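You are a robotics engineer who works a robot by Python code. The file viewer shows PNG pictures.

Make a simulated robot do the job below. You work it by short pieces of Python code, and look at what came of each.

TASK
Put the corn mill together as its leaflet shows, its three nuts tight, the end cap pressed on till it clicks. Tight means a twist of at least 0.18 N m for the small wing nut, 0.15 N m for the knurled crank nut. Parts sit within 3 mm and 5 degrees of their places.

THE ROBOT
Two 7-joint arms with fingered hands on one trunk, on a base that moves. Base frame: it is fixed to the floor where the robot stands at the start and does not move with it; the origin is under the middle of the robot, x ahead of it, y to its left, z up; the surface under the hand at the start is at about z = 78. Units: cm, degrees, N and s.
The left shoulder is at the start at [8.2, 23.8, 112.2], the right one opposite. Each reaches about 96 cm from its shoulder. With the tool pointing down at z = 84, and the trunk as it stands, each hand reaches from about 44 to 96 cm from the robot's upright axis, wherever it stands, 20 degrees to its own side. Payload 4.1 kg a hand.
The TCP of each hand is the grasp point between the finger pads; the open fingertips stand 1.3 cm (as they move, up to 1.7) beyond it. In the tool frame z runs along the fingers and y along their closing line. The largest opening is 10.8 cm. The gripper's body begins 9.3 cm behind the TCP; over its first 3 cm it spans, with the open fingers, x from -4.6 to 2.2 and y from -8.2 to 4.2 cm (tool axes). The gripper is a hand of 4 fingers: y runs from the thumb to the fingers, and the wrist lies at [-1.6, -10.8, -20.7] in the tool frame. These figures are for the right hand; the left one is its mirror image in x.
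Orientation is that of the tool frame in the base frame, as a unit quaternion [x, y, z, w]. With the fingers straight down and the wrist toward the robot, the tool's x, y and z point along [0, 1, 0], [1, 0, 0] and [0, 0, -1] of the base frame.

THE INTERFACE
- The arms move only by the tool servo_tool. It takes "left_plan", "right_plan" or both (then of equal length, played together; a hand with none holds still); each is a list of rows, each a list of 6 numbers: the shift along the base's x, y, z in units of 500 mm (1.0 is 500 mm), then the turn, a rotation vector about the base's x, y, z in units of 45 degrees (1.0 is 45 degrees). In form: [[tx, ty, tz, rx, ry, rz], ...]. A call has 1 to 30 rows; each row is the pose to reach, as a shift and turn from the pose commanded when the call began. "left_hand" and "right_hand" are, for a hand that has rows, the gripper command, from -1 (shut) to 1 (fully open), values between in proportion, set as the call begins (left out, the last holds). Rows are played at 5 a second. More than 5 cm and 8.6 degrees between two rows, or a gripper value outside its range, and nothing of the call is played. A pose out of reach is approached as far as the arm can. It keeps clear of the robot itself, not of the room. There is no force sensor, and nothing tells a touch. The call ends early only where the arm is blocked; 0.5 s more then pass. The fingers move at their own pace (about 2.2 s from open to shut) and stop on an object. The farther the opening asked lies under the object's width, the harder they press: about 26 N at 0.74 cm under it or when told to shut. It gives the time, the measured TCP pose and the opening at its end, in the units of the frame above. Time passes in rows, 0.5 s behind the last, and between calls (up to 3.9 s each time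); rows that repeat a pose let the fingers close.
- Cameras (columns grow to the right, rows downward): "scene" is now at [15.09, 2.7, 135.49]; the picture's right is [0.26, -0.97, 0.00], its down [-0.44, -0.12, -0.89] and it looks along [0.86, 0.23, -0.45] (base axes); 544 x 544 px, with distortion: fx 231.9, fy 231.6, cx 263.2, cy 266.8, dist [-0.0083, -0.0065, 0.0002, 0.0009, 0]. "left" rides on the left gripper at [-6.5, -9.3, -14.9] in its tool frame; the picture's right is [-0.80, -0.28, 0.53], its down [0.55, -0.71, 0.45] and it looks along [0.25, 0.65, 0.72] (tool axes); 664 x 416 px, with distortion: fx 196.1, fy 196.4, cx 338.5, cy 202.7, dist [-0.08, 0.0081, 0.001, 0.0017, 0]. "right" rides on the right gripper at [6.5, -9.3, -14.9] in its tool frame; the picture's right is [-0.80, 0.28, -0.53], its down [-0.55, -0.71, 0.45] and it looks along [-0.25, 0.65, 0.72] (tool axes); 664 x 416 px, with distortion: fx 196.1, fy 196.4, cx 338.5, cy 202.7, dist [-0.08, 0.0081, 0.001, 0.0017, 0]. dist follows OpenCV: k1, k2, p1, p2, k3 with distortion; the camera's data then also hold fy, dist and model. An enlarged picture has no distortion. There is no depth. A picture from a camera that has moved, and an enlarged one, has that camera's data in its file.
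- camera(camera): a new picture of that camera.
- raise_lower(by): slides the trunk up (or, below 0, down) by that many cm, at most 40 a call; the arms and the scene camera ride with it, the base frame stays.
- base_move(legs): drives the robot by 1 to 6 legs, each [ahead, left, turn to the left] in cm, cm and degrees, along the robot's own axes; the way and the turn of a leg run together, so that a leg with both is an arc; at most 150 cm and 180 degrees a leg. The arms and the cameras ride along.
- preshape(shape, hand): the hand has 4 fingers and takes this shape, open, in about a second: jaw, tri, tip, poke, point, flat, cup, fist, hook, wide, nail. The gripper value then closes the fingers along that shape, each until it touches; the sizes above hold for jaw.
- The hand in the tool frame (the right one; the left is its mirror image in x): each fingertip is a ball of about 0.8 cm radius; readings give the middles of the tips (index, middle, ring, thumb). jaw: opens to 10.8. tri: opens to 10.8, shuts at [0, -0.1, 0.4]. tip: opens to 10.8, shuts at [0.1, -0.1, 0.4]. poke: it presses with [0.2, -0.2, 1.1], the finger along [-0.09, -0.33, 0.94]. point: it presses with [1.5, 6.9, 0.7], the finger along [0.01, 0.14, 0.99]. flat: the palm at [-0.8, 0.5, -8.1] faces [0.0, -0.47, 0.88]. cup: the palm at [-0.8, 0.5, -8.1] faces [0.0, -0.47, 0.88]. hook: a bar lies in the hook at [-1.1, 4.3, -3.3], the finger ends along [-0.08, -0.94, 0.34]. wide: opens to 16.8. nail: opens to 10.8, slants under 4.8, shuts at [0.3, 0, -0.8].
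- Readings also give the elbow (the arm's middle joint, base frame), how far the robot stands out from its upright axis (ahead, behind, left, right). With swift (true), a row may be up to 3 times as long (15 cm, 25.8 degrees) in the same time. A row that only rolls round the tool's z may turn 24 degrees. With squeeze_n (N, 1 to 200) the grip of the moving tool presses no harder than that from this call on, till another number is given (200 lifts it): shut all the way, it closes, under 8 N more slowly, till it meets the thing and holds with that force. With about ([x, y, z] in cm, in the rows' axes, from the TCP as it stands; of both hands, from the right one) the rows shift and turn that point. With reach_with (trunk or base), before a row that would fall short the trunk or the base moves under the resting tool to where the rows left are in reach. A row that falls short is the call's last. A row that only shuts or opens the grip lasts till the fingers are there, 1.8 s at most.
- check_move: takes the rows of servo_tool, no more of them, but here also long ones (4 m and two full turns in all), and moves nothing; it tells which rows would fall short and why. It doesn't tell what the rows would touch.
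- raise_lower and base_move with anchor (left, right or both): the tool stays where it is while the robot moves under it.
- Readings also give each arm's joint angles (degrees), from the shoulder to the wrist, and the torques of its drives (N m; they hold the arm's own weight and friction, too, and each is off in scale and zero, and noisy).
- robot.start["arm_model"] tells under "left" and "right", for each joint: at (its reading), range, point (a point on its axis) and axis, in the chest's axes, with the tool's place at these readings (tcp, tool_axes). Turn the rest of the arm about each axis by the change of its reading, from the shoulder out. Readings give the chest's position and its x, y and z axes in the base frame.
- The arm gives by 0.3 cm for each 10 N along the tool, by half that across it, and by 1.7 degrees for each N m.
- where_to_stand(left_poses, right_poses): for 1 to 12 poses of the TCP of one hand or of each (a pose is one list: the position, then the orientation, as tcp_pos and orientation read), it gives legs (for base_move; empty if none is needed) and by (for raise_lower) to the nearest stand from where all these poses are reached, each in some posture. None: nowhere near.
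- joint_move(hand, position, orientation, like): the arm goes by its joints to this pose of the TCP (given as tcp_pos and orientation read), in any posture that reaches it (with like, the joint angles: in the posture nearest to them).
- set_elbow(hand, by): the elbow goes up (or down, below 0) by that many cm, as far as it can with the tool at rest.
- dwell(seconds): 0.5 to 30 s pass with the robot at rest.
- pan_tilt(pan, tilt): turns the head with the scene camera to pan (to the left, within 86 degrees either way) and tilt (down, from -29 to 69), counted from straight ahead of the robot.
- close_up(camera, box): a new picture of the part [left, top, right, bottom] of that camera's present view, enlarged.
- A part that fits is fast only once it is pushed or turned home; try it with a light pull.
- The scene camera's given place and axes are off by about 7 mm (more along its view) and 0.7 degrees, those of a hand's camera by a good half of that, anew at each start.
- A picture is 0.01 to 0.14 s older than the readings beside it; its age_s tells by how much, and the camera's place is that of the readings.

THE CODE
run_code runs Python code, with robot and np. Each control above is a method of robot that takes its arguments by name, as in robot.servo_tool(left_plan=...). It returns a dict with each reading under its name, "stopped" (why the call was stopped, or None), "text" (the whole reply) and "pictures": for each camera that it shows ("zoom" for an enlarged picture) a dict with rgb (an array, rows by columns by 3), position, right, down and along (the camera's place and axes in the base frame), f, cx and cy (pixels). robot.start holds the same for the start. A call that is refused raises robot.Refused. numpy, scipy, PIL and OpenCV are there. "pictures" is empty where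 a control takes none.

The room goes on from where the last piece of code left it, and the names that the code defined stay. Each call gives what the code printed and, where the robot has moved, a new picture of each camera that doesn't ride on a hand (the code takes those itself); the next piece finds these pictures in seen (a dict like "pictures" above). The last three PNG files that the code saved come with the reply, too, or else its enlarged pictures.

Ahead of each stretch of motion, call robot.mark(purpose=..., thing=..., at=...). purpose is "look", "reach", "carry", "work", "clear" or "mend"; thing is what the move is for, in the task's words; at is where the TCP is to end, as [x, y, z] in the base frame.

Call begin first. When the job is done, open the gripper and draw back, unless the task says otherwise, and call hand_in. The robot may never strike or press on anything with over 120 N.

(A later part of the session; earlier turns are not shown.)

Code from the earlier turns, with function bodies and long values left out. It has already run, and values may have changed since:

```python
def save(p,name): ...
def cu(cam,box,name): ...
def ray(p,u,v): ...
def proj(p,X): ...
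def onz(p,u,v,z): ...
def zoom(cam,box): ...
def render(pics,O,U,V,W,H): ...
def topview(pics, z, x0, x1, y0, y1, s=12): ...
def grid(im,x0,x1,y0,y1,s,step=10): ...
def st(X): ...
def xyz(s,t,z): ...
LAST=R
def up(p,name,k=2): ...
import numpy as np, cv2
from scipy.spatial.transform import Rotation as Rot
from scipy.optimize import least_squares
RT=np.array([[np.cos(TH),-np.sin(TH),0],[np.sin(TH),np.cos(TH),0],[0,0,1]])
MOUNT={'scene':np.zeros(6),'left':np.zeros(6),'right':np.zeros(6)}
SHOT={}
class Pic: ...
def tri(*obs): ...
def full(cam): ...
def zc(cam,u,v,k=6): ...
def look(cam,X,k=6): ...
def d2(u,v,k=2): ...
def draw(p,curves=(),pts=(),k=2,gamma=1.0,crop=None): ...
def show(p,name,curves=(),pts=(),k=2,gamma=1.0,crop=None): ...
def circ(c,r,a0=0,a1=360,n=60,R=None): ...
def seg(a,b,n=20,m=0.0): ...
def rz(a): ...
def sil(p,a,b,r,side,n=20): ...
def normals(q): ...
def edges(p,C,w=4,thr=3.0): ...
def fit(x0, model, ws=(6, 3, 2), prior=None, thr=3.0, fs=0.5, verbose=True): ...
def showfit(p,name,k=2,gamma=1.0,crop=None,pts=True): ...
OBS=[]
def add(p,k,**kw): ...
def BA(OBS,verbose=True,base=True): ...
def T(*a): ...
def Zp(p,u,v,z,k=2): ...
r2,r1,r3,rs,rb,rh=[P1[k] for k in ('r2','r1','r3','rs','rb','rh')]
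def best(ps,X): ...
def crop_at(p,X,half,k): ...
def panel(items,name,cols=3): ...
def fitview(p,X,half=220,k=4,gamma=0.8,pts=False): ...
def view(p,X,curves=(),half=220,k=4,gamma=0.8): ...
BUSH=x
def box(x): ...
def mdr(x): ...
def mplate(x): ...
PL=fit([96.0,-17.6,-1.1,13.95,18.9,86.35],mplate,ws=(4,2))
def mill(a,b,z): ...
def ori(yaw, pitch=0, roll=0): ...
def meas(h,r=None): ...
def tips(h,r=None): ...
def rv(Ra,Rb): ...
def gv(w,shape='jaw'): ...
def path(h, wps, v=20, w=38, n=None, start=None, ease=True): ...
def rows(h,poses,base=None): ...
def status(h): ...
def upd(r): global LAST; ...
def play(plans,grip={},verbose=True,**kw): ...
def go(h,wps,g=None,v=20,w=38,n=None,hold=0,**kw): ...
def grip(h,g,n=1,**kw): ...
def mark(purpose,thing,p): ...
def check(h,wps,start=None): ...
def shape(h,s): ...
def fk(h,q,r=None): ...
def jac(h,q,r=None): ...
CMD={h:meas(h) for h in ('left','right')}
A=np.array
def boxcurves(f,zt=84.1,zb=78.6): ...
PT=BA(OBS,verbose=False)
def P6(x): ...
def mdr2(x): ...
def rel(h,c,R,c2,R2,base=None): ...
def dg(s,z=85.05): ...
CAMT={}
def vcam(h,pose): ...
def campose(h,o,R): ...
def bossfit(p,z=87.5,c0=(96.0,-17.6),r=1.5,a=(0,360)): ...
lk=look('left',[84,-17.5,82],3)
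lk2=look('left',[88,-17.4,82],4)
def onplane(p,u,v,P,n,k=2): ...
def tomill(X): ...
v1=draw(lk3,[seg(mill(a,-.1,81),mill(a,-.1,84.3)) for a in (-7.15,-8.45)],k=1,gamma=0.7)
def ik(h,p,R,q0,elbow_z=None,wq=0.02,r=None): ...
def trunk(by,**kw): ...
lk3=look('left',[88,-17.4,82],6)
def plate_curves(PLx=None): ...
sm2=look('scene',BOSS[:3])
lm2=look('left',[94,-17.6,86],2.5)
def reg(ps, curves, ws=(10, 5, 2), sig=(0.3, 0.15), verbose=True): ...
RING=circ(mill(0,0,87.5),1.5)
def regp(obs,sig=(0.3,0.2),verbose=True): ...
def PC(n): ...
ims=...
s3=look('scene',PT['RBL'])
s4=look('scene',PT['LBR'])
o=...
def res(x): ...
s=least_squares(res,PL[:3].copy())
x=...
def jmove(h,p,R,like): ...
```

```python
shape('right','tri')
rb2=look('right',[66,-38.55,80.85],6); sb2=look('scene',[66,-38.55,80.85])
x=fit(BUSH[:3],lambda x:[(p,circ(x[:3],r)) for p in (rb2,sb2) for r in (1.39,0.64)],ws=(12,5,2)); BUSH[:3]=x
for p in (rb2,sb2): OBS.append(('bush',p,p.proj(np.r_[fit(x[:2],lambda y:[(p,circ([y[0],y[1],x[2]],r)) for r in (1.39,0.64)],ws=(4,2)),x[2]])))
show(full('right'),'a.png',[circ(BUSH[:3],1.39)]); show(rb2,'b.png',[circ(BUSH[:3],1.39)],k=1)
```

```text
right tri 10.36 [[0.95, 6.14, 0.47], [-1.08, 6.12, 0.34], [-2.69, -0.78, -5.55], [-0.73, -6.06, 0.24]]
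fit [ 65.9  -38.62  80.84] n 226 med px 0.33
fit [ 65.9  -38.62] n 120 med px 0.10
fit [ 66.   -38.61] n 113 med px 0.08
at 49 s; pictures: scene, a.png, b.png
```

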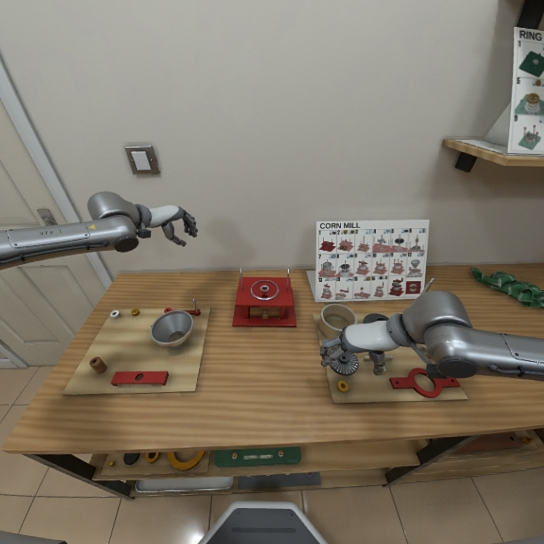

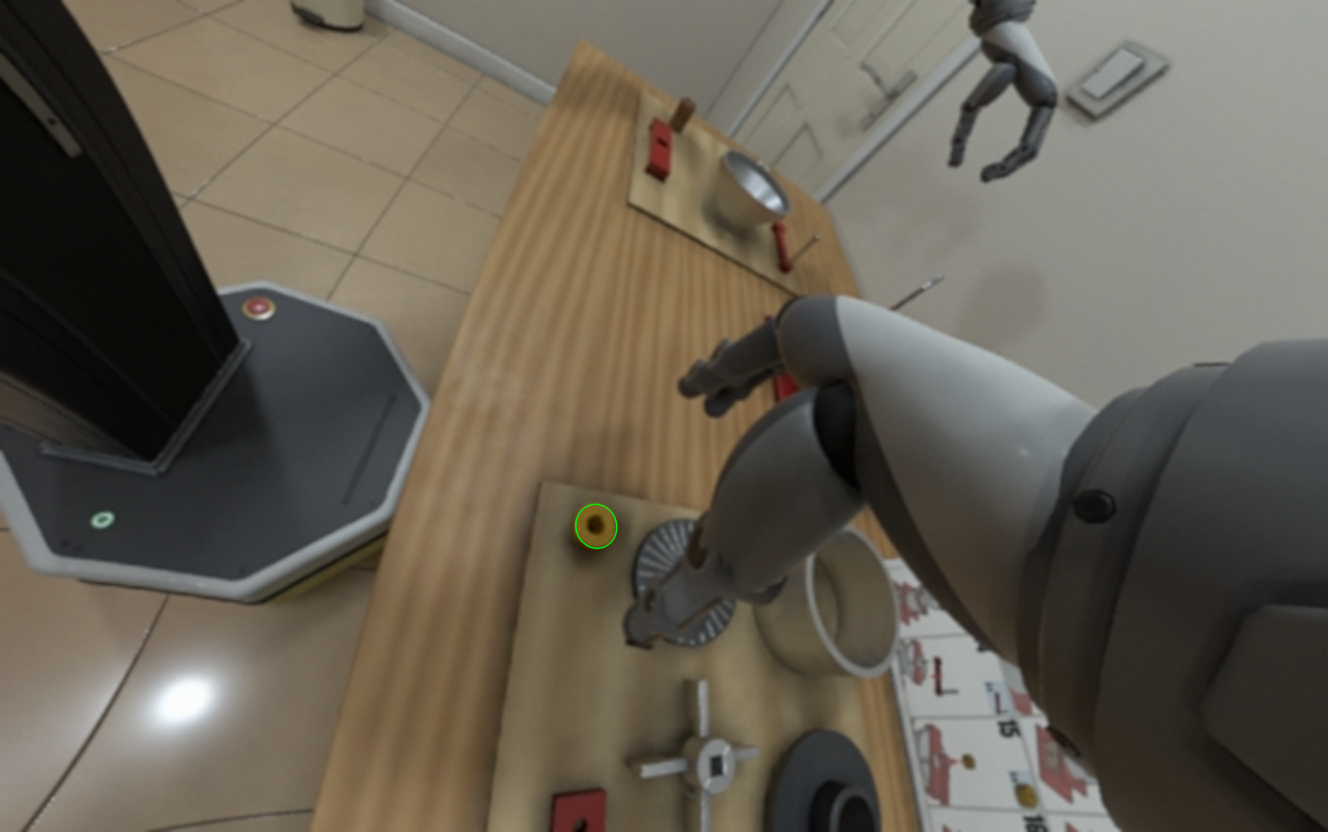

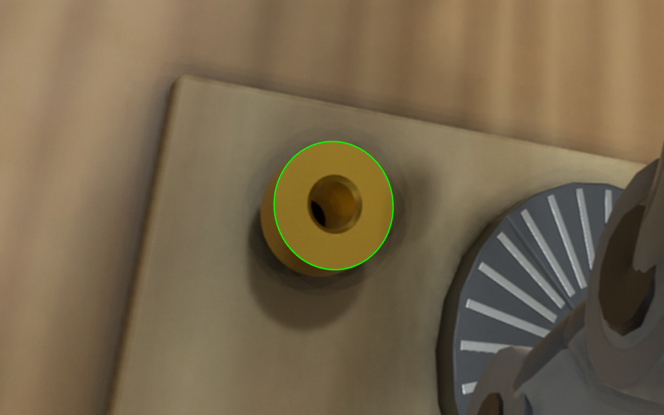

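```python
K={'sweep':look('right',PT['sweep'],5),'bar':look('right',[67.5,-55,79.6],4),'burr':look('right',PT['burr'],5),'topb':look('right',[85.6,-56.2,81],4)}
def tcp_for(c,R,off): return A(c,float)-R@A(off,float)
R=ori(72); p=tcp_for([65.93,-38.61,80.47],R,[-0.06,0.1,0.4])
go('right',[(p+[0,0,3],R),(p,R)],g=gv(4.6),v=9)
print(LAST['right_fingertips'],tips('right'))
show(look('right',[66,-38.55,80.85],4),'a.png',k=1)
```

```text
right t50.6 tcp [ 65.7  -38.72  80.95] err [-0.14 -0.04  0.08] rot err [-0.07  0.15  0.07] w 4.49 q [30.2, 72.2, -64.5, 134.2, 57.1, -39.3, -3.2] stopped None
[[0.95, 2.9, 0.32], [-1.04, 2.95, 0.37], [-2.74, -0.83, -5.97], [-0.28, -2.89, 0.22]] [[ 65.69 -35.67  80.63]
 [ 67.59 -36.24  80.57]
 [ 68.06 -40.35  86.92]
 [ 65.07 -41.56  80.74]]
at 51 s; pictures: scene, a.png
```

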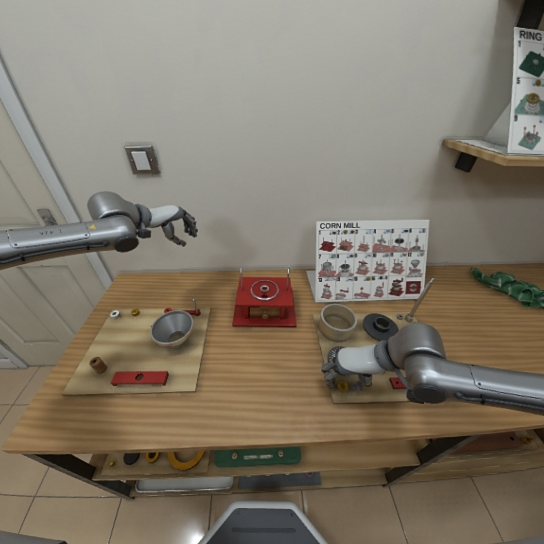

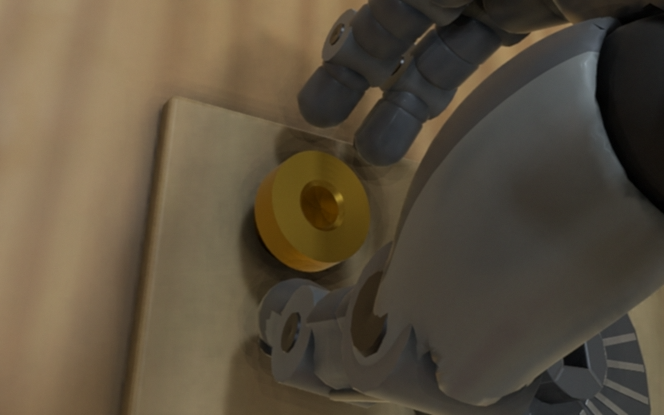

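```python
MT={'right':A([6.5,-9.3,-14.9]),'left':A([-6.5,-9.3,-14.9])}
def sph(p,c,r=0.8,n=40):
    o,_=p.pose(); d=A(c)-o; D=np.linalg.norm(d); d/=D; e1=np.cross(d,[0,0,1.]); e1/=np.linalg.norm(e1); e2=np.cross(d,e1); a=np.linspace(0,2*np.pi,n)[:,None]
    return A(c)-d*r*r/D+r*np.sqrt(1-(r/D)**2)*(np.cos(a)*e1+np.sin(a)*e2)
def tcp_from_cam(p):
    h=p.cam; R=p.R0@CAMT[h][1].T; return p.o0-R@MT[h],R
def tips_cam(p):
    tp,R=tcp_from_cam(p); return tp+A(LAST[p.cam+'_fingertips'])@R.T
p6=look('right',[66,-38.0,80.85],5); print(tcp_from_cam(p6)[0],meas('right')[0])
x=fit(BUSH[:2],lambda x:[(p6,circ([*x,80.84],r)) for r in (1.39,0.64)],ws=(8,4,2))
show(p6,'a.png',[sph(p6,c) for c in tips_cam(p6)]+[circ([*x,80.84],1.39),circ([*x,79.95],1.39)],gamma=0.7)
```

```text
[ 65.8  -38.58  80.83] [ 65.7  -38.72  80.95]
fit [ 65.71 -38.66] n 113 med px 0.38
at 51 s; pictures: a.png
```

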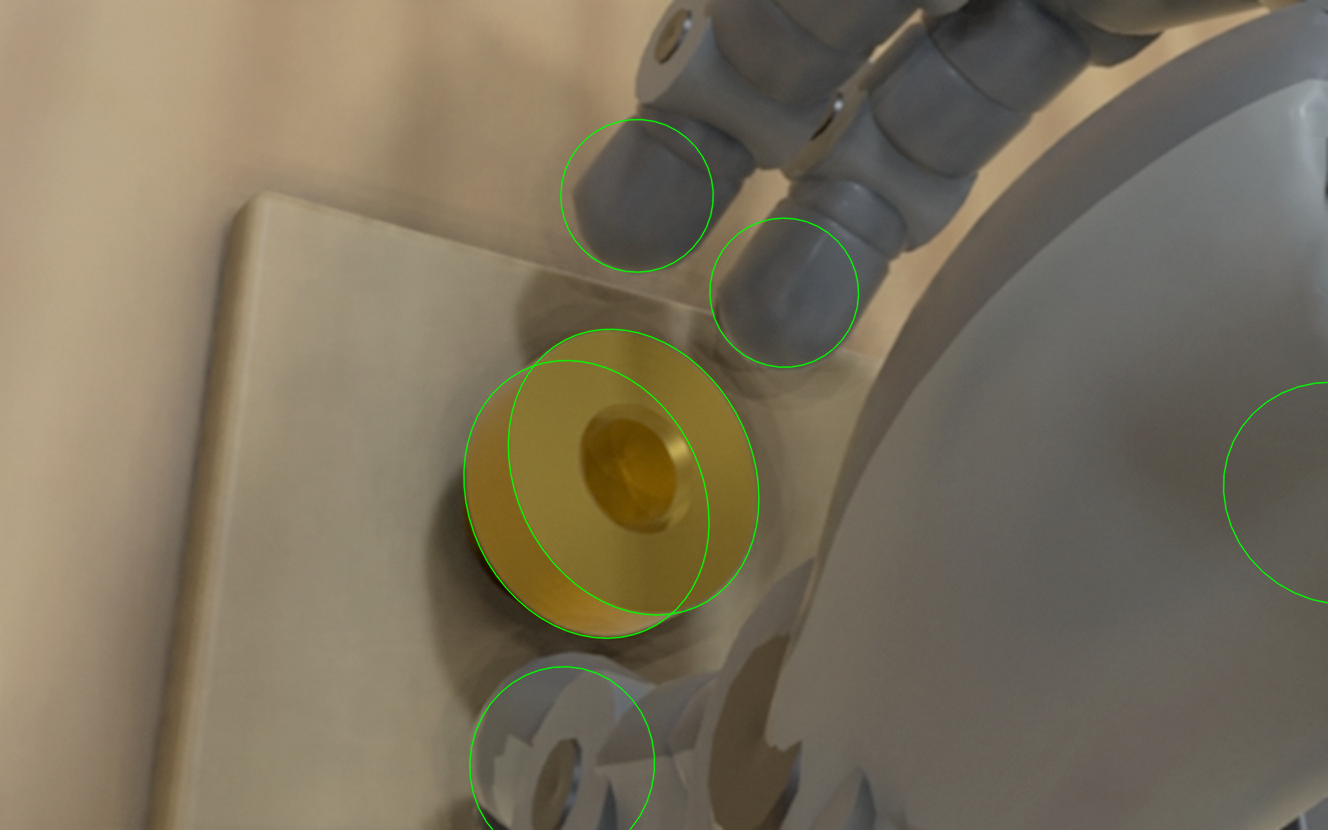

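```python
grip('right',-1,squeeze_n=10)
print(LAST['right_fingertips'])
def pose_circ(p,c0,circles,ws=(8,4,2),tilt0=(0,0),sig=None):
    # circles: (dz, r, a0, a1) ; unknown centre and tilt
    def model(x):
        R=Rot.from_rotvec(np.radians([x[3],x[4],0])).as_matrix()
        return [(q,circ(A(x[:3])+R@[0,0,dz],r,a0,a1,R=R)) for q,cs in zip(p,circles) for dz,r,a0,a1 in cs]
    x0=np.r_[c0,tilt0]
    return fit(x0,model,ws=ws,prior=None if sig is None else (lambda x:(x-x0)/A(sig)))
p6=look('right',[66,-38.0,80.85],6); s6=look('scene',[66,-38.55,80.85])
x=pose_circ([p6,s6],[65.8,-38.6,80.84],[[(0,1.39,0,360),(0,.64,0,360)]]*2)
panel([fitview(p6,x[:3],330,2),fitview(s6,x[:3],330,4)],'a.png')
```

```text
right t52.3 tcp [ 65.71 -38.75  80.91] err [-0.13 -0.06  0.04] rot err [-0.07  0.15  0.07] w 2.23 q [30.2, 72.2, -64.5, 134.1, 57.0, -39.3, -3.2] stopped None
[[1.01, 1.69, 0.36], [-0.95, 1.46, 0.37], [-2.63, -0.77, -6.17], [-0.14, -2.0, 0.31]]
fit [ 65.68 -38.67  80.89 -10.45  -9.75] n 118 med px 0.84
at 52 s; pictures: scene, a.png
```

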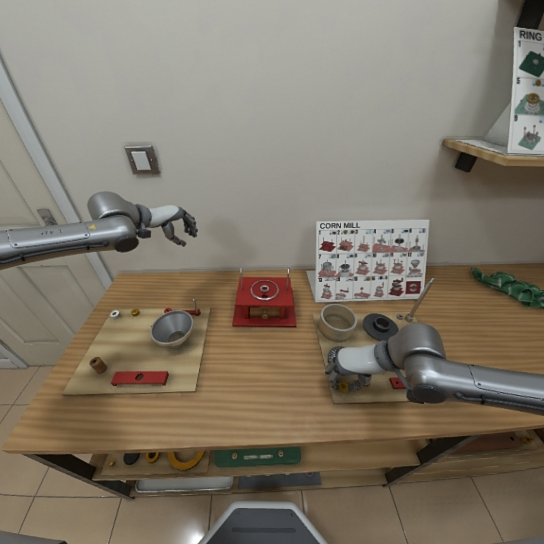

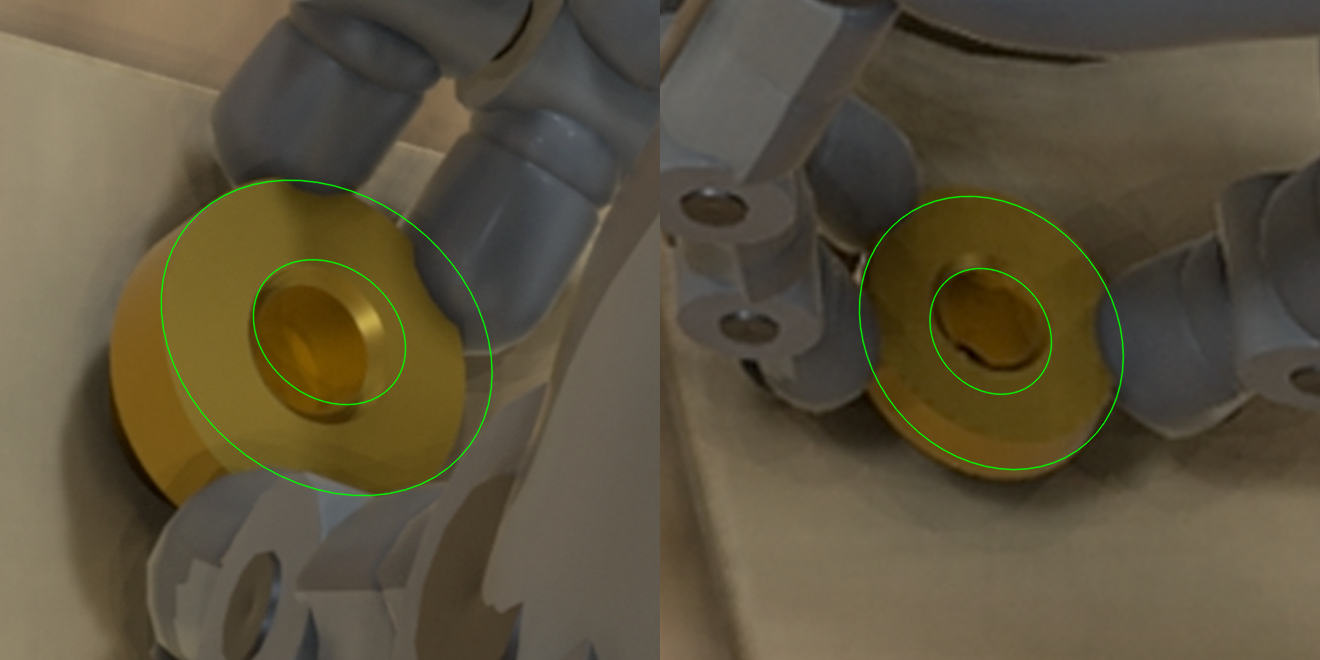

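```python
lib3=r'''
OCC=[]
def segdist(P0,P1,a,b):
    # least distance between many segments P0->P1 and the segment a->b (sampled)
    S=a+(b-a)*np.linspace(0,1,8)[:,None]; d=P1-P0; L=(d*d).sum(-1)
    t=(((S[None]-P0)*d[:,None]).sum(-1)/L[:,None]).clip(0,1)
    return np.linalg.norm(P0+t[...,None]*d[:,None]-S[None],axis=-1).min(1)
def set_occ(*hands):
    OCC.clear()
    for h in hands:
        p,R=meas(h); F=np.array(LAST[h+'_fingertips']); m=1 if h=='right' else -1; W=lambda v:p+R@np.array(v,float)
        for f in F[:3]:
            if f[2]<-3: OCC.append((W(f),W([f[0],3,-4]),1.1)); continue
            a=f+[0,0.9,-2.0]; b=[f[0]*1.15,max(f[1]+1.6,3.0),-4.2]
            OCC.extend([(W(f),W(a),0.92),(W(a),W(b),1.25),(W(b),W([f[0]*1.3,3,-8.5]),1.3)])
        f=F[3]; a=f+[0,-0.7,-2.0]; b=f+[-.2*m,-2.0,-4.6]
        OCC.extend([(W(f),W(a),1.02),(W(a),W(b),1.35),(W(b),W([-.5*m,-4,-8.5]),1.9),(W([-1.2*m,1,-10]),W([-1.2*m,-5,-13]),3.3)])
_edges=edges
def edges(p,C,w=4,thr=3.0):
    E,ok=_edges(p,C,w,thr); o,_=p.pose(); d=C-o; P1=C+0.0*d/np.linalg.norm(d,axis=1,keepdims=True)
    for a,b,r in OCC: ok=ok&(segdist(o,P1,a,b)>r)
    return E,ok
'''
open('lib3.py','w').write(lib3); exec(lib3)
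set_occ('right')
x=pose_circ([p6,s6],[65.72,-38.65,80.84],[[(0,1.39,0,360),(0,.64,0,360),(-.9,1.39,150,260)],[(0,1.39,0,360),(0,.64,0,360)]],ws=(6,3,2))
v0=[fitview(p6,x[:3],330,2,pts=True),fitview(s6,x[:3],330,4,pts=True)]
tp,tR=tcp_from_cam(p6); off=tR.T@(x[:3]-tp); print('in hand',off)
R=ori(38); pe=tcp_for(mill(0,0,90.5),R,off)
W=[(CMD['right'][0]+[0,0,4],ori(72)),(A([74,-31,91.5]),ori(58)),(A([87,-19.5,93]),ori(40)),(pe+[0,0,1.2],R),(pe,R)]
r=check('right',W)
if 'every row' in r['text']:
    mark('carry','bronze bush',mill(0,0,88.4))
    go('right',W,v=16)
    print(LAST['right_fingertips'])
    X=mill(0,0,89); V3=[look(c,X) for c in ('right','scene','left')]
    panel([view(V3[0],X,half=330,k=2),view(V3[1],X,half=330,k=6),view(V3[2],X,half=330,k=3)],'b.png')
panel(v0,'a.png')
```

```text
fit [ 65.73 -38.69  80.65  -0.16  -0.74] n 138 med px 0.21
in hand [ 0.07 -0.11  0.15]
5 rows: every row is in reach
right fingertips at the last pose, as now bent (base frame): [[96.1, 20.6, 90.3], [97.6, 19.5, 90.3], [97.9, 16.7, 96.9], [95.1, 16.9, 90.4]]
right t56.8 tcp [ 96.3  -18.02  90.58] err [ 0.14 -0.09 -0.07] rot err [-0.07 -0.09  0.13] w 1.96 q [61.7, 30.2, -61.0, 88.4, 49.5, -60.2, 30.9] stopped None
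[[1.01, 1.69, 0.36], [-1.08, 1.38, 0.43], [-2.68, -0.44, -7.14], [-0.09, -1.81, 0.33]]
at 57 s; pictures: scene, b.png, a.png
```

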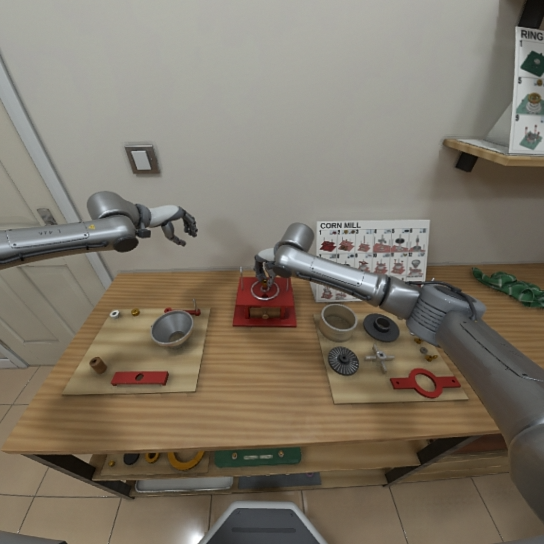

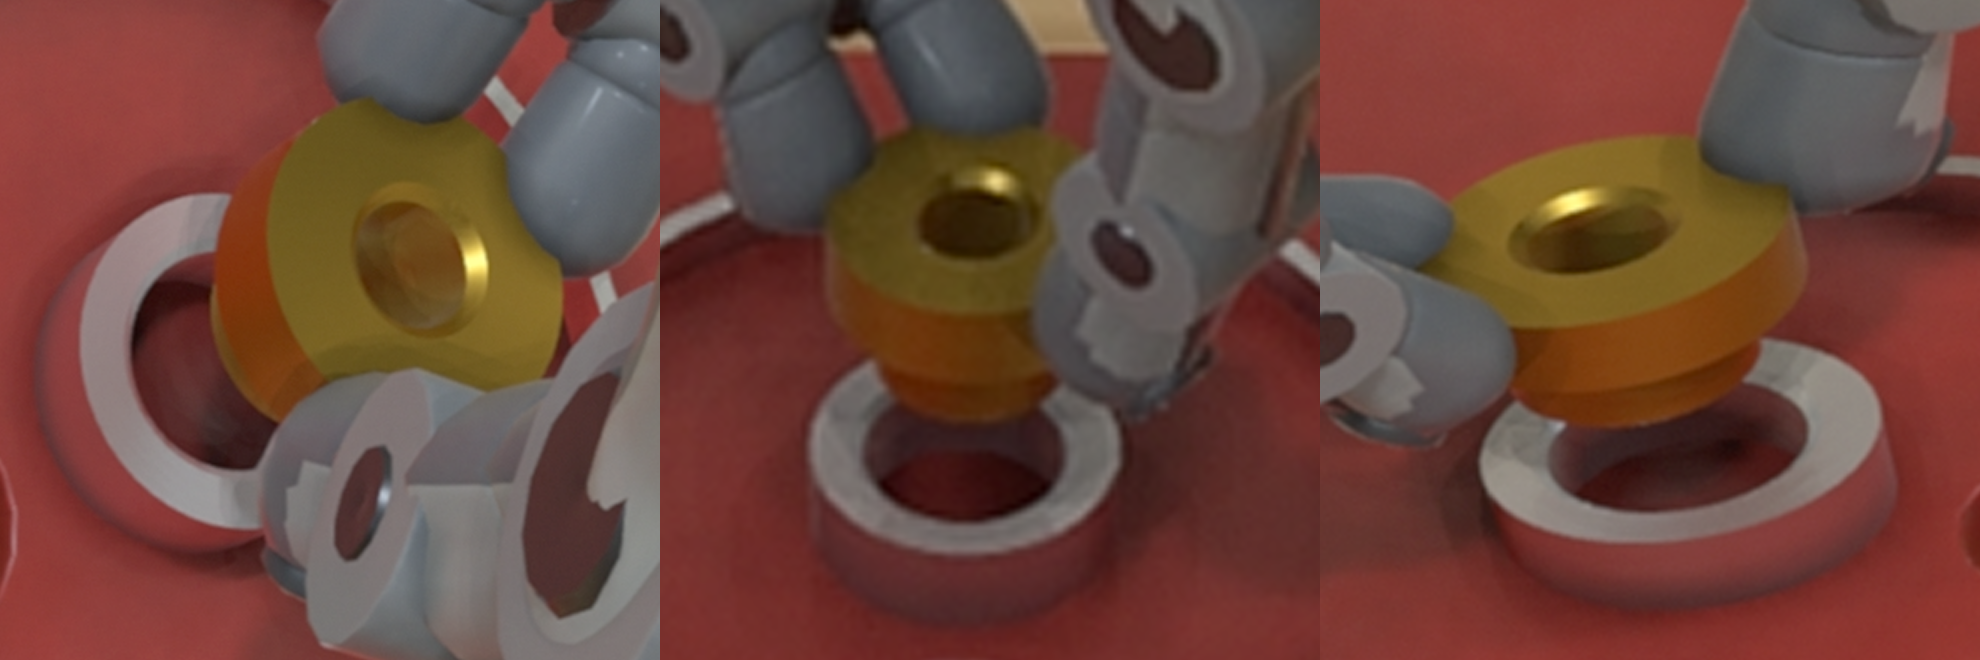

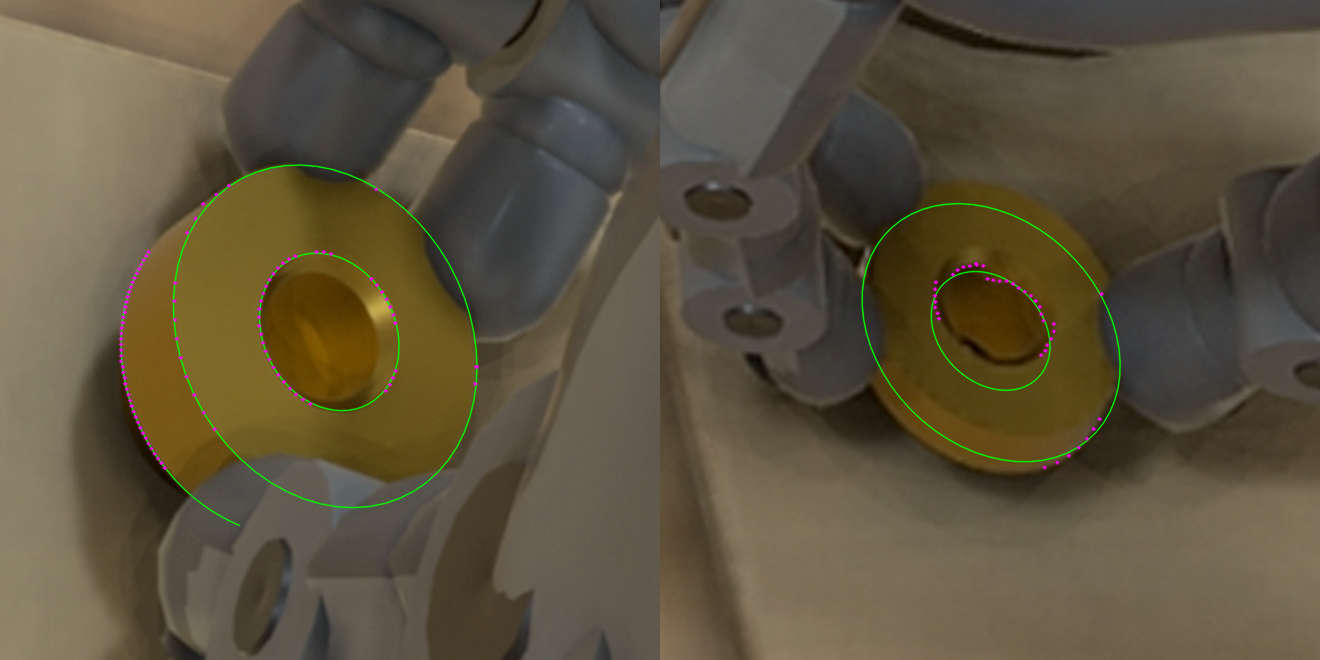

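```python
lib4=r'''
PANEL=[]
def vp(items,name,cols=3,half=330,gamma=0.8,fitted=False,curves=(),pts=False):
    # items: (pic, centre, k)
    PANEL.clear(); ims=[]
    for i,(p,X,k) in enumerate(items):
        cr=crop_at(p,X,half,k); PANEL.append((p,cr,k,i%cols*2*half,i//cols*2*half))
        cs=list(curves)+([C for q,C in fit.model if q is p] if fitted else [])
        P=[E for q,E in fit.obs if q is p] if pts else []
        im=draw(p,cs,np.concatenate(P) if P else (),k,gamma,cr); o=np.zeros((2*half,2*half,3),np.uint8); o[:im.shape[0],:im.shape[1]]=im; ims.append(o)
    panel(ims,name,cols)
def pv(i,u,v):
    p,cr,k,ou,ov=PANEL[i]; return (p,*d2(u-ou+cr[0],v-ov+cr[1],k))
def arc(p,c,r,half=90,R=None,far=False,n=40,shift=0):
    o,_=p.pose(); d=o-np.asarray(c,float)
    if R is not None: d=R.T@d
    a=np.degrees(np.arctan2(d[1],d[0]))+(180 if far else 0)+shift; return circ(c,r,a-half,a+half,n,R)
def snap(ob,X):
    # shift the shot's camera sideways so that X is seen at this pixel
    p,u,v=ob; o,d=p.ray(u,v); e=(np.asarray(X,float)-o); e=e-d*(e@d)
    s=SHOT.get(p.shot,np.zeros(6)).copy(); s[:3]+=e; SHOT[p.shot]=s; return e
def tiltR(a,b,yaw=0): return Rot.from_rotvec(np.radians([a,b,0])).as_matrix()@rz(yaw)
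def relfit(ps,x0,fixed,moving,ws=(4,2),sig=None,ssig=0.25):
    # fixed(p): curves of the target; moving(p,x): curves of the held part; each shot's camera may shift
    keys=sorted({p.shot for p in ps},key=str); n=len(x0); x0=np.array(x0,float)
    s0=[SHOT.get(k,np.zeros(6)).copy() for k in keys]
    def model(y):
        for i,k in enumerate(keys): SHOT[k]=np.r_[y[n+3*i:n+3*i+3],s0[i][3:]]
        return [(p,c) for p in ps for c in fixed(p)+moving(p,y[:n])]
    pr=lambda y: np.r_[y[n:]/ssig,[] if sig is None else (y[:n]-x0)/np.array(sig)]
    y=fit(np.r_[x0,np.concatenate([s[:3] for s in s0])],model,ws=ws,prior=pr); return y[:n]
'''
open('lib4.py','w').write(lib4); exec(lib4)
X=mill(0,0,89); vp([(V3[0],X,2),(V3[1],X,6),(V3[2],X,3)],'a.png')
B=mill(0,0,87.5); set_occ('right')
print([snap(pv(i,*uv),B) for i,uv in enumerate([(222,362),(965,452),(1680,440)])])
c,e=tri(pv(0,420,258),pv(1,976,207),pv(2,1595,228)); print(c,e)
fixB=lambda p:[arc(p,B,1.5,115),arc(p,B,1.04,80)]
def movBush(p,x):
    R=tiltR(*x[3:5]); c=x[:3]
    return [circ(c,1.39,R=R),circ(c,.64,R=R),arc(p,c-R[:,2]*.9,1.39,80,R)]
x=relfit(V3,[*c,0,0],fixB,movBush)
R=tiltR(*x[3:5]); print('bottom-boss',x[:3]-R[:,2]*2.25-B)
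vp([(V3[0],X,2),(V3[1],X,6),(V3[2],X,3)],'a.png',fitted=True,curves=[circ(x[:3]-R[:,2]*2.25,.86,R=R)])
```

```text
[array([ 0.12, -0.22,  0.06]), array([ 0.05, -0.23,  0.06]), array([ 0.01, -0.02,  0.03])]
[ 96.28 -18.02  90.42] [0.01, 0.03, 0.04]
fit [ 96.22 -18.01  90.34  -0.24   0.28  -0.02  -0.08  -0.05  -0.03  -0.22   0.07   0.01  -0.24   0.  ] n 470 med px 0.21
bottom-boss [ 0.18 -0.08  0.59]
at 57 s; pictures: a.png
```

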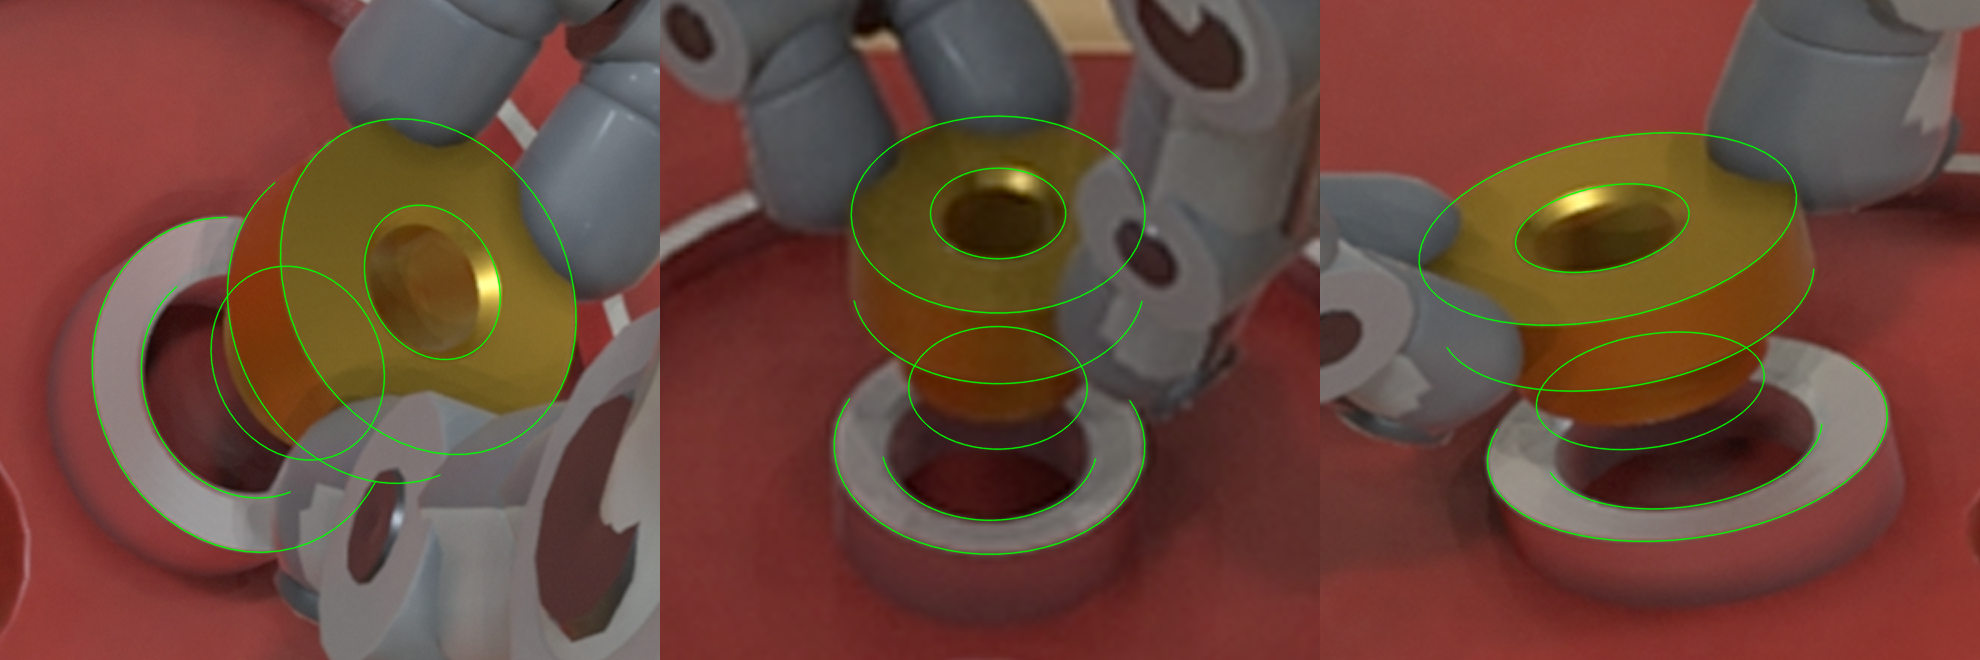

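```python
PL[1]+=0.2; B=mill(0,0,87.5)
p,R=CMD['right']; p1=p+[-0.19,0.08,0]
go('right',[(p1+[0,0,-0.45],R),(p1+[0,0,-1.95],R)],v=2.2)
print(LAST['right_fingertips'])
X=mill(0,0,88); V3=[look(c,X) for c in ('right','scene','left')]
vp([(V3[0],X,2),(V3[1],X,6),(V3[2],X,3)],'a.png',curves=[circ(mill(0,0,88.4),1.39)])
```

```text
right t58.5 tcp [ 96.06 -17.79  88.67] err [ 0.09  0.06 -0.03] rot err [ 0.02 -0.16  0.13] w 2.02 q [60.2, 29.5, -61.6, 87.8, 47.8, -58.9, 31.0] stopped None
[[0.94, 1.72, 0.39], [-1.08, 1.38, 0.43], [-2.68, -0.44, -7.14], [-0.09, -1.81, 0.33]]
at 58 s; pictures: scene, a.png
```

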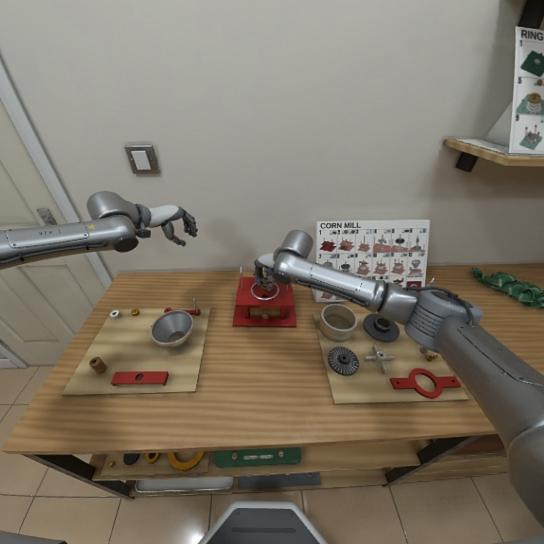

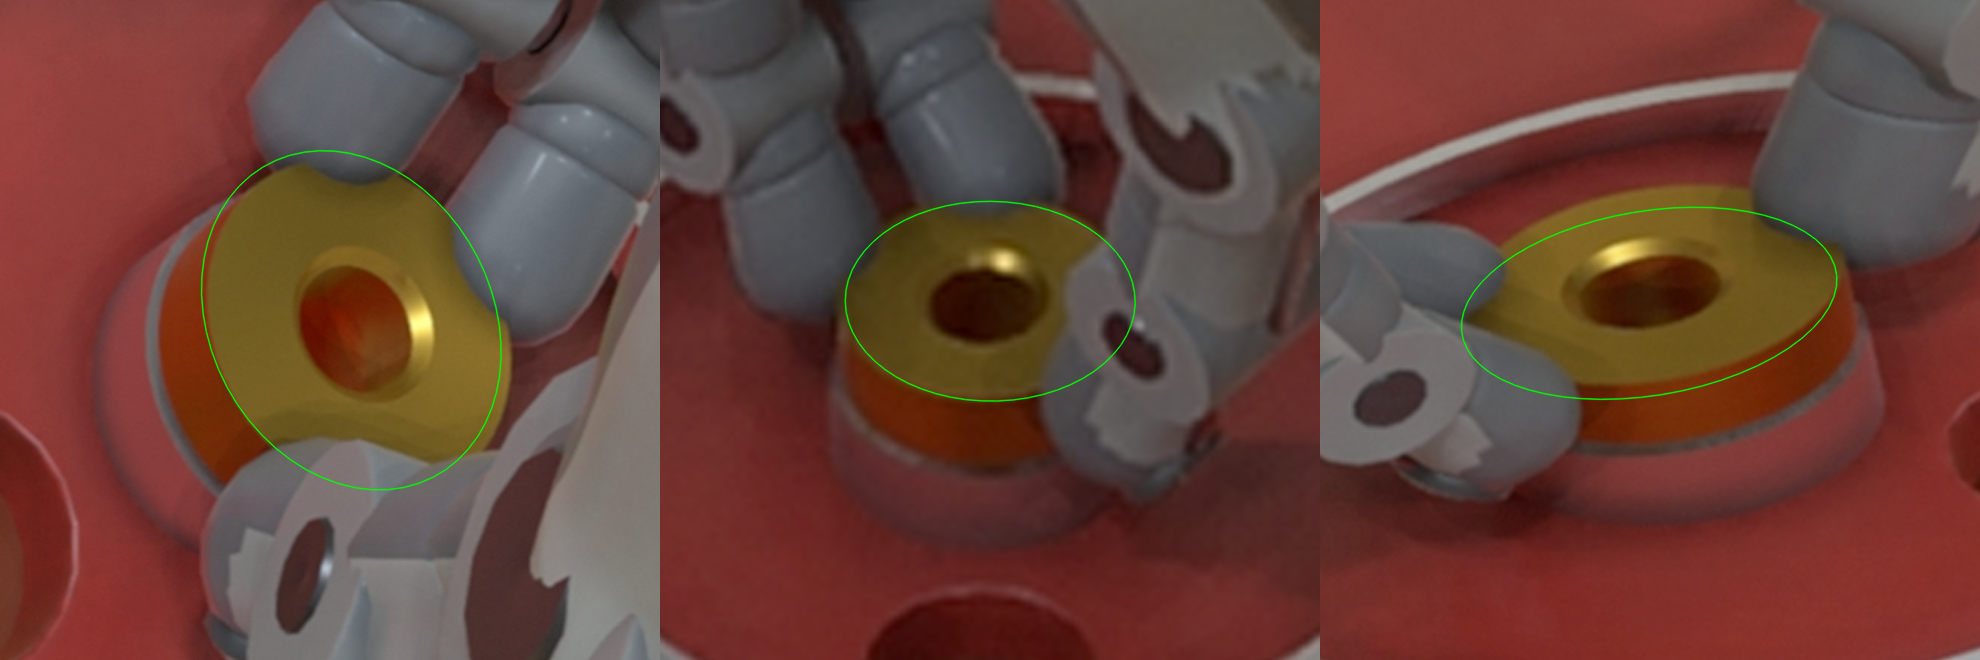

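```python
p,R=CMD['right']
mark('clear','bronze bush',p+[-1,0,10])
grip('right',gv(4.4))
W=[(p+[0,0,4],R),(p+[-4,-2,11.5],ori(32)),(A([87,-45,103]),ori(15)),(A([89.4,-67.7,102]),ori(3))]
r=check('right',W)
if 'every row' in r['text']:
    mark('reach','shaft',[89.5,-67.6,94])
    go('right',W,v=20)
    shape('right','tip')
    sh_r=look('right',[89.6,-67.6,95],5); sh_r2=look('right',[89.6,-67.6,81],5); sh_s=look('scene',[89.6,-67.6,90])
    show(sh_r,'a.png',gamma=0.8); show(sh_r2,'b.png',gamma=0.8); show(sh_s,'c.png',gamma=0.8)
```

```text
right t60.0 tcp [ 95.84 -17.9   88.75] err [-0.12 -0.05  0.05] rot err [-0.07 -0.09  0.13] w 4.42 q [60.2, 29.5, -61.6, 87.8, 47.9, -58.9, 31.0] stopped None
4 rows: every row is in reach
right fingertips at the last pose, as now bent (base frame): [[110.4, -28.0, 101.5], [111.2, -29.7, 101.6], [108.4, -32.8, 108.0], [105.3, -31.6, 101.7]]
right t64.6 tcp [ 89.41 -67.72 101.96] err [ 0.01 -0.02 -0.04] rot err [ 0.16 -0.03  0.15] w 4.41 q [38.9, 81.2, -36.3, 102.4, 69.3, -58.0, 30.1] stopped None
right tip 10.53 [[0.11, 6.16, 0.4], [-0.92, -0.38, -4.88], [-2.73, -0.85, -5.93], [-0.69, -5.93, 0.16]]
at 66 s; pictures: scene, a.png, b.png, c.png
```

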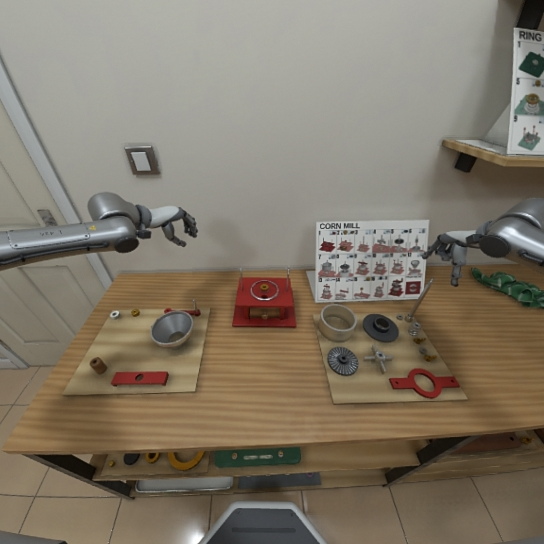

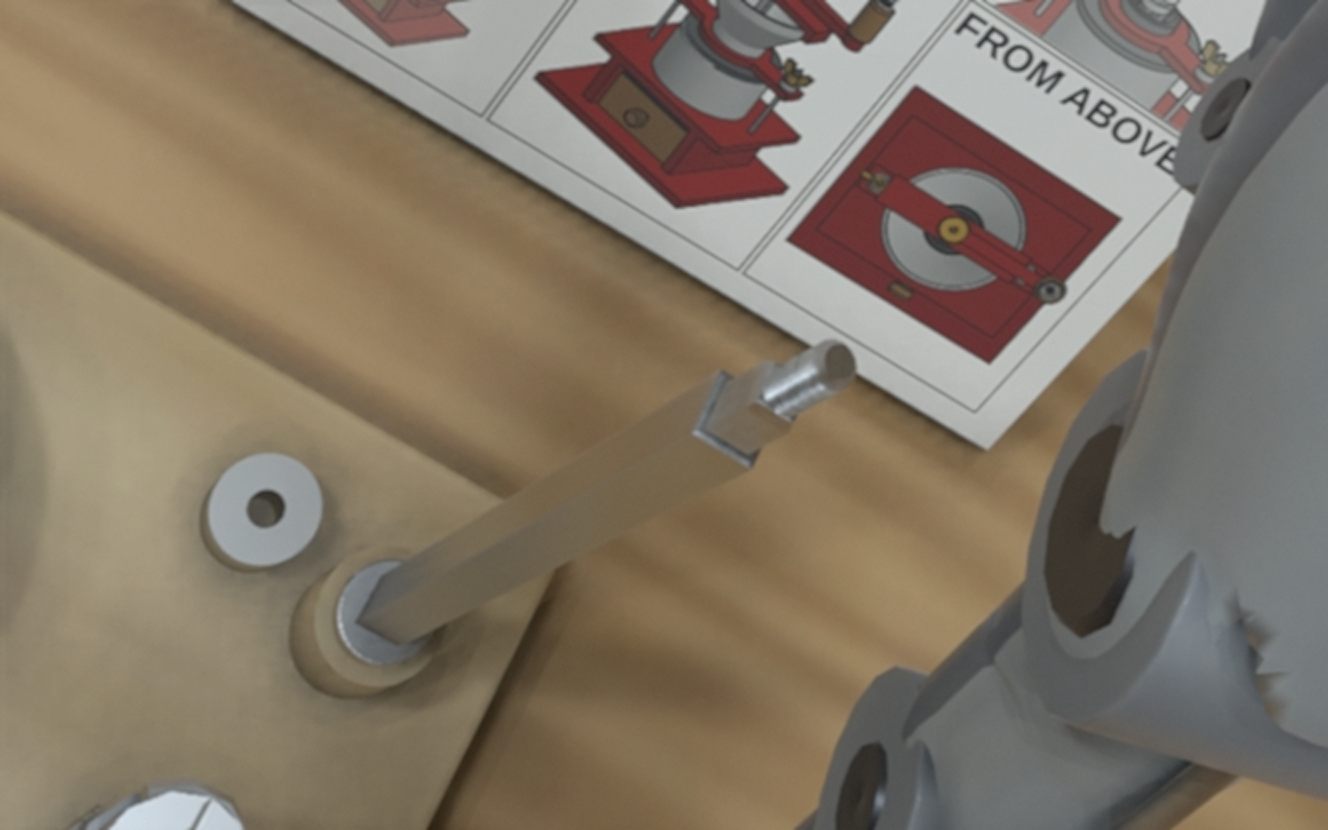

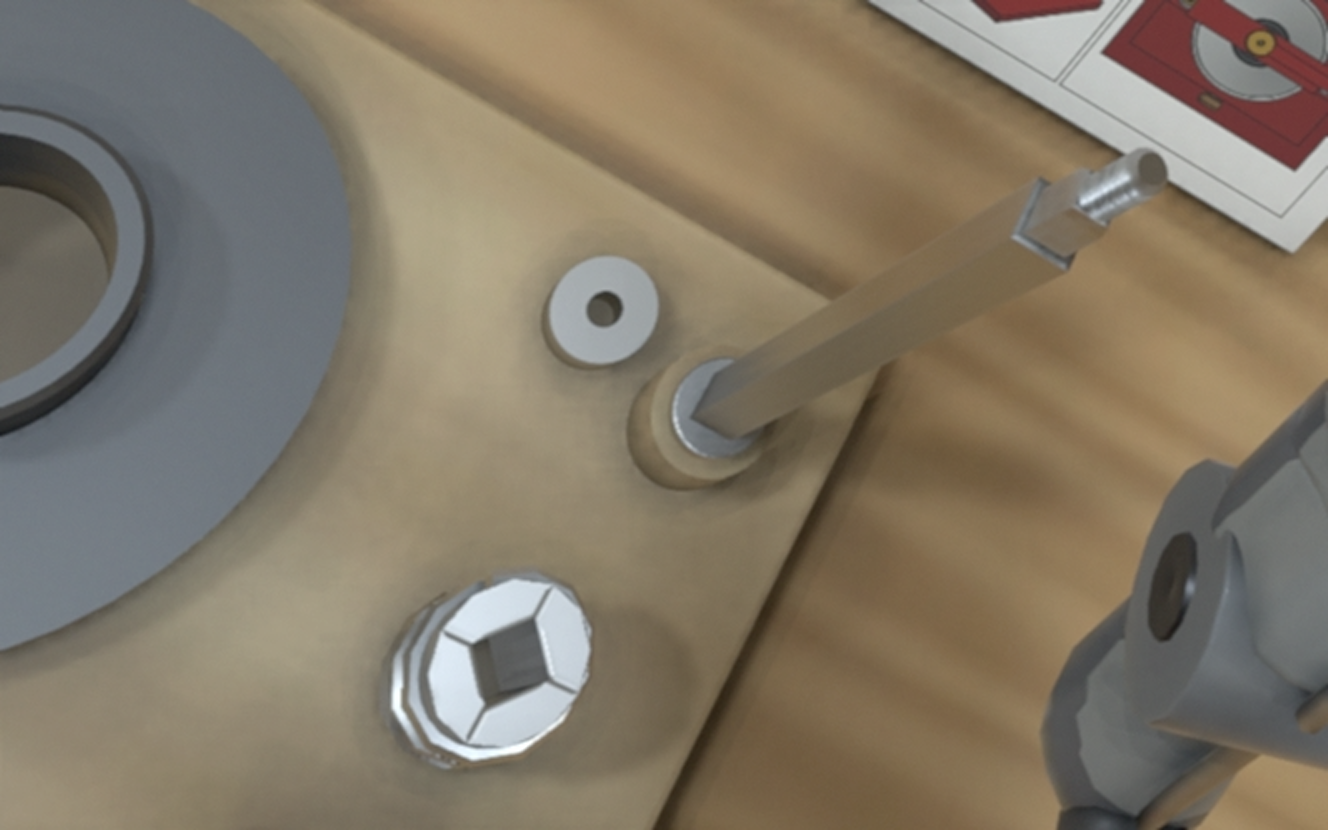

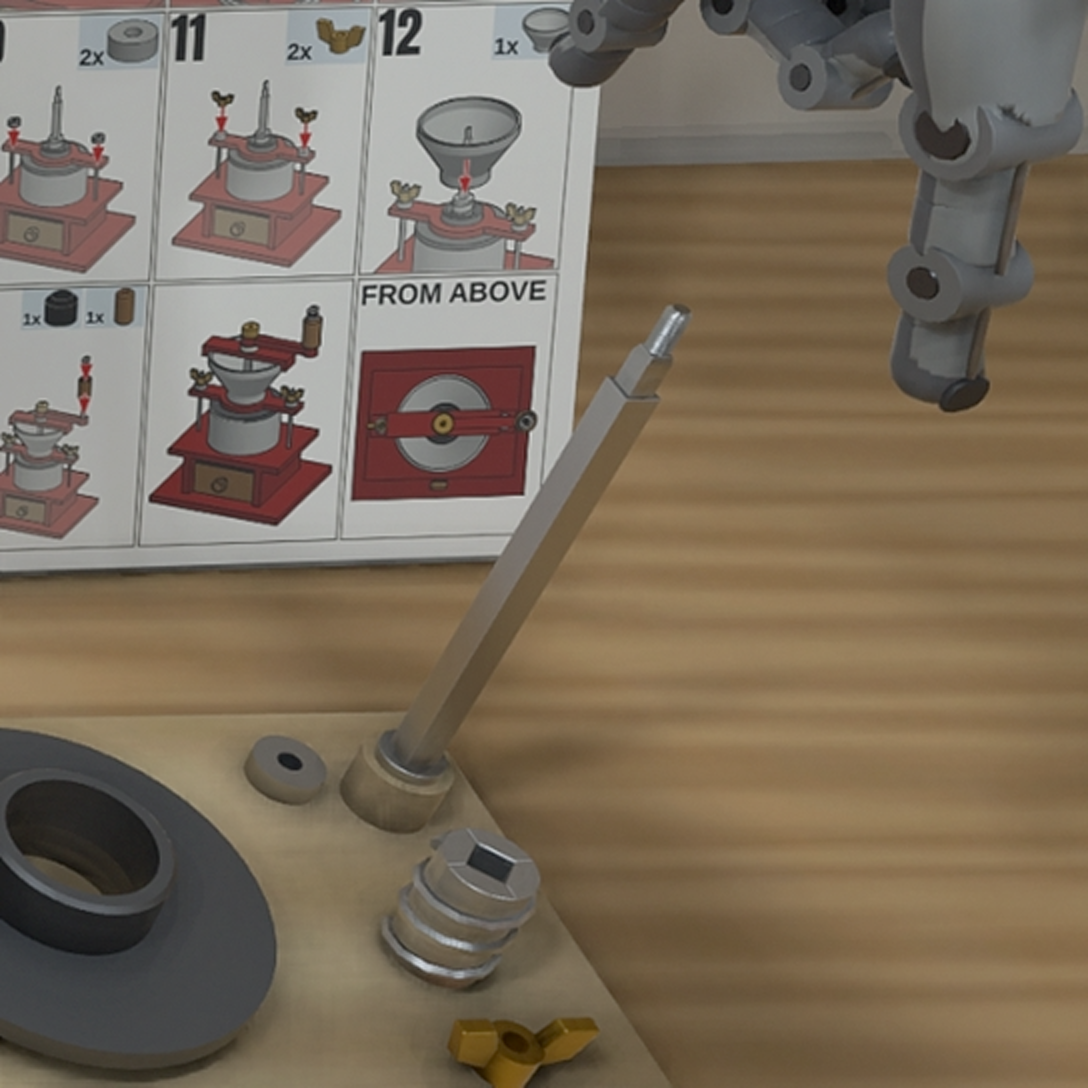

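```python
add(sh_r,2,shtip=(838,361),spA=(266,509),shc1=(694,431),shc2=(750,466),shc3=(721,372),shb=(357,621))
add(sh_r2,2,auger=(510,661))
add(sh_s,2,shtip=(679,310),spA=(289,762),auger=(492,863),shc1=(628,398),shc2=(660,397),shc3=(609,377),wA=(518,1041))
add(r2,2,shc1=(777,175),shc2=(812,173),shc3=(752,153),wA=(646,888),spB=(711,1009))
add(r3,2,wB=(613,443),barHR=(935,733),barFR=(1047,795))
src=open('/dev/null').read()
import inspect
def BA(OBS,verbose=True):
    names=sorted({n for n,_,_ in OBS}); X0={}
    for n in names:
        ob=[(p,*uv) for m,p,uv in OBS if m==n]
        if len({o[0].shot for o in ob})>1: X0[n]=tri(*ob)[0]
    names=list(X0); O=[o for o in OBS if o[0] in X0]; idx={n:i for i,n in enumerate(names)}
    shots=sorted({p.shot for _,p,_ in O},key=str); cams=['scene','left','right']
    def un(x):
        for i,c in enumerate(cams): MOUNT[c]=x[6*i:6*i+6].copy()
        for i,s in enumerate(shots): SHOT[s]=x[18+6*i:24+6*i].copy()
        return x[18+6*len(shots):].reshape(-1,3)
    sig=np.r_[[.4,.4,.6,.45,.45,.45],[.25,.25,.35,.25,.25,.25]*2,[.06,.06,.06,.06,.06,.06]*len(shots)]
    def res(x):
        X=un(x); return np.concatenate([np.concatenate([(p.proj(X[idx[n]])-uv)/0.7 for n,p,uv in O]),x[:len(sig)]/sig])
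    x=np.r_[np.concatenate([MOUNT[c] for c in cams]),np.zeros(len(sig)-18),np.concatenate([X0[n] for n in names])]
    sol=least_squares(res,x,loss='soft_l1',f_scale=2,max_nfev=15); X=un(sol.x)
    C=np.linalg.inv(sol.jac.T@sol.jac); sd=np.sqrt(np.diag(C))
    for i,c in enumerate(cams): print(c,MOUNT[c],'sd',sd[6*i:6*i+6])
    if verbose:
        for s in shots: print(s,SHOT[s])
    return {n:X[idx[n]] for n in names}
K['w']=look('right',[77,-66,80],4); K['barR']=look('right',[67.5,-66,80],4); K['topb2']=look('right',[85.6,-56.2,81],3.5)
show(K['w'],'a.png',gamma=0.8); show(K['bar'],'b.png',gamma=0.8); show(K['sweep'],'c.png',gamma=0.8)
```

```text
at 66 s; pictures: a.png, b.png, c.png
```

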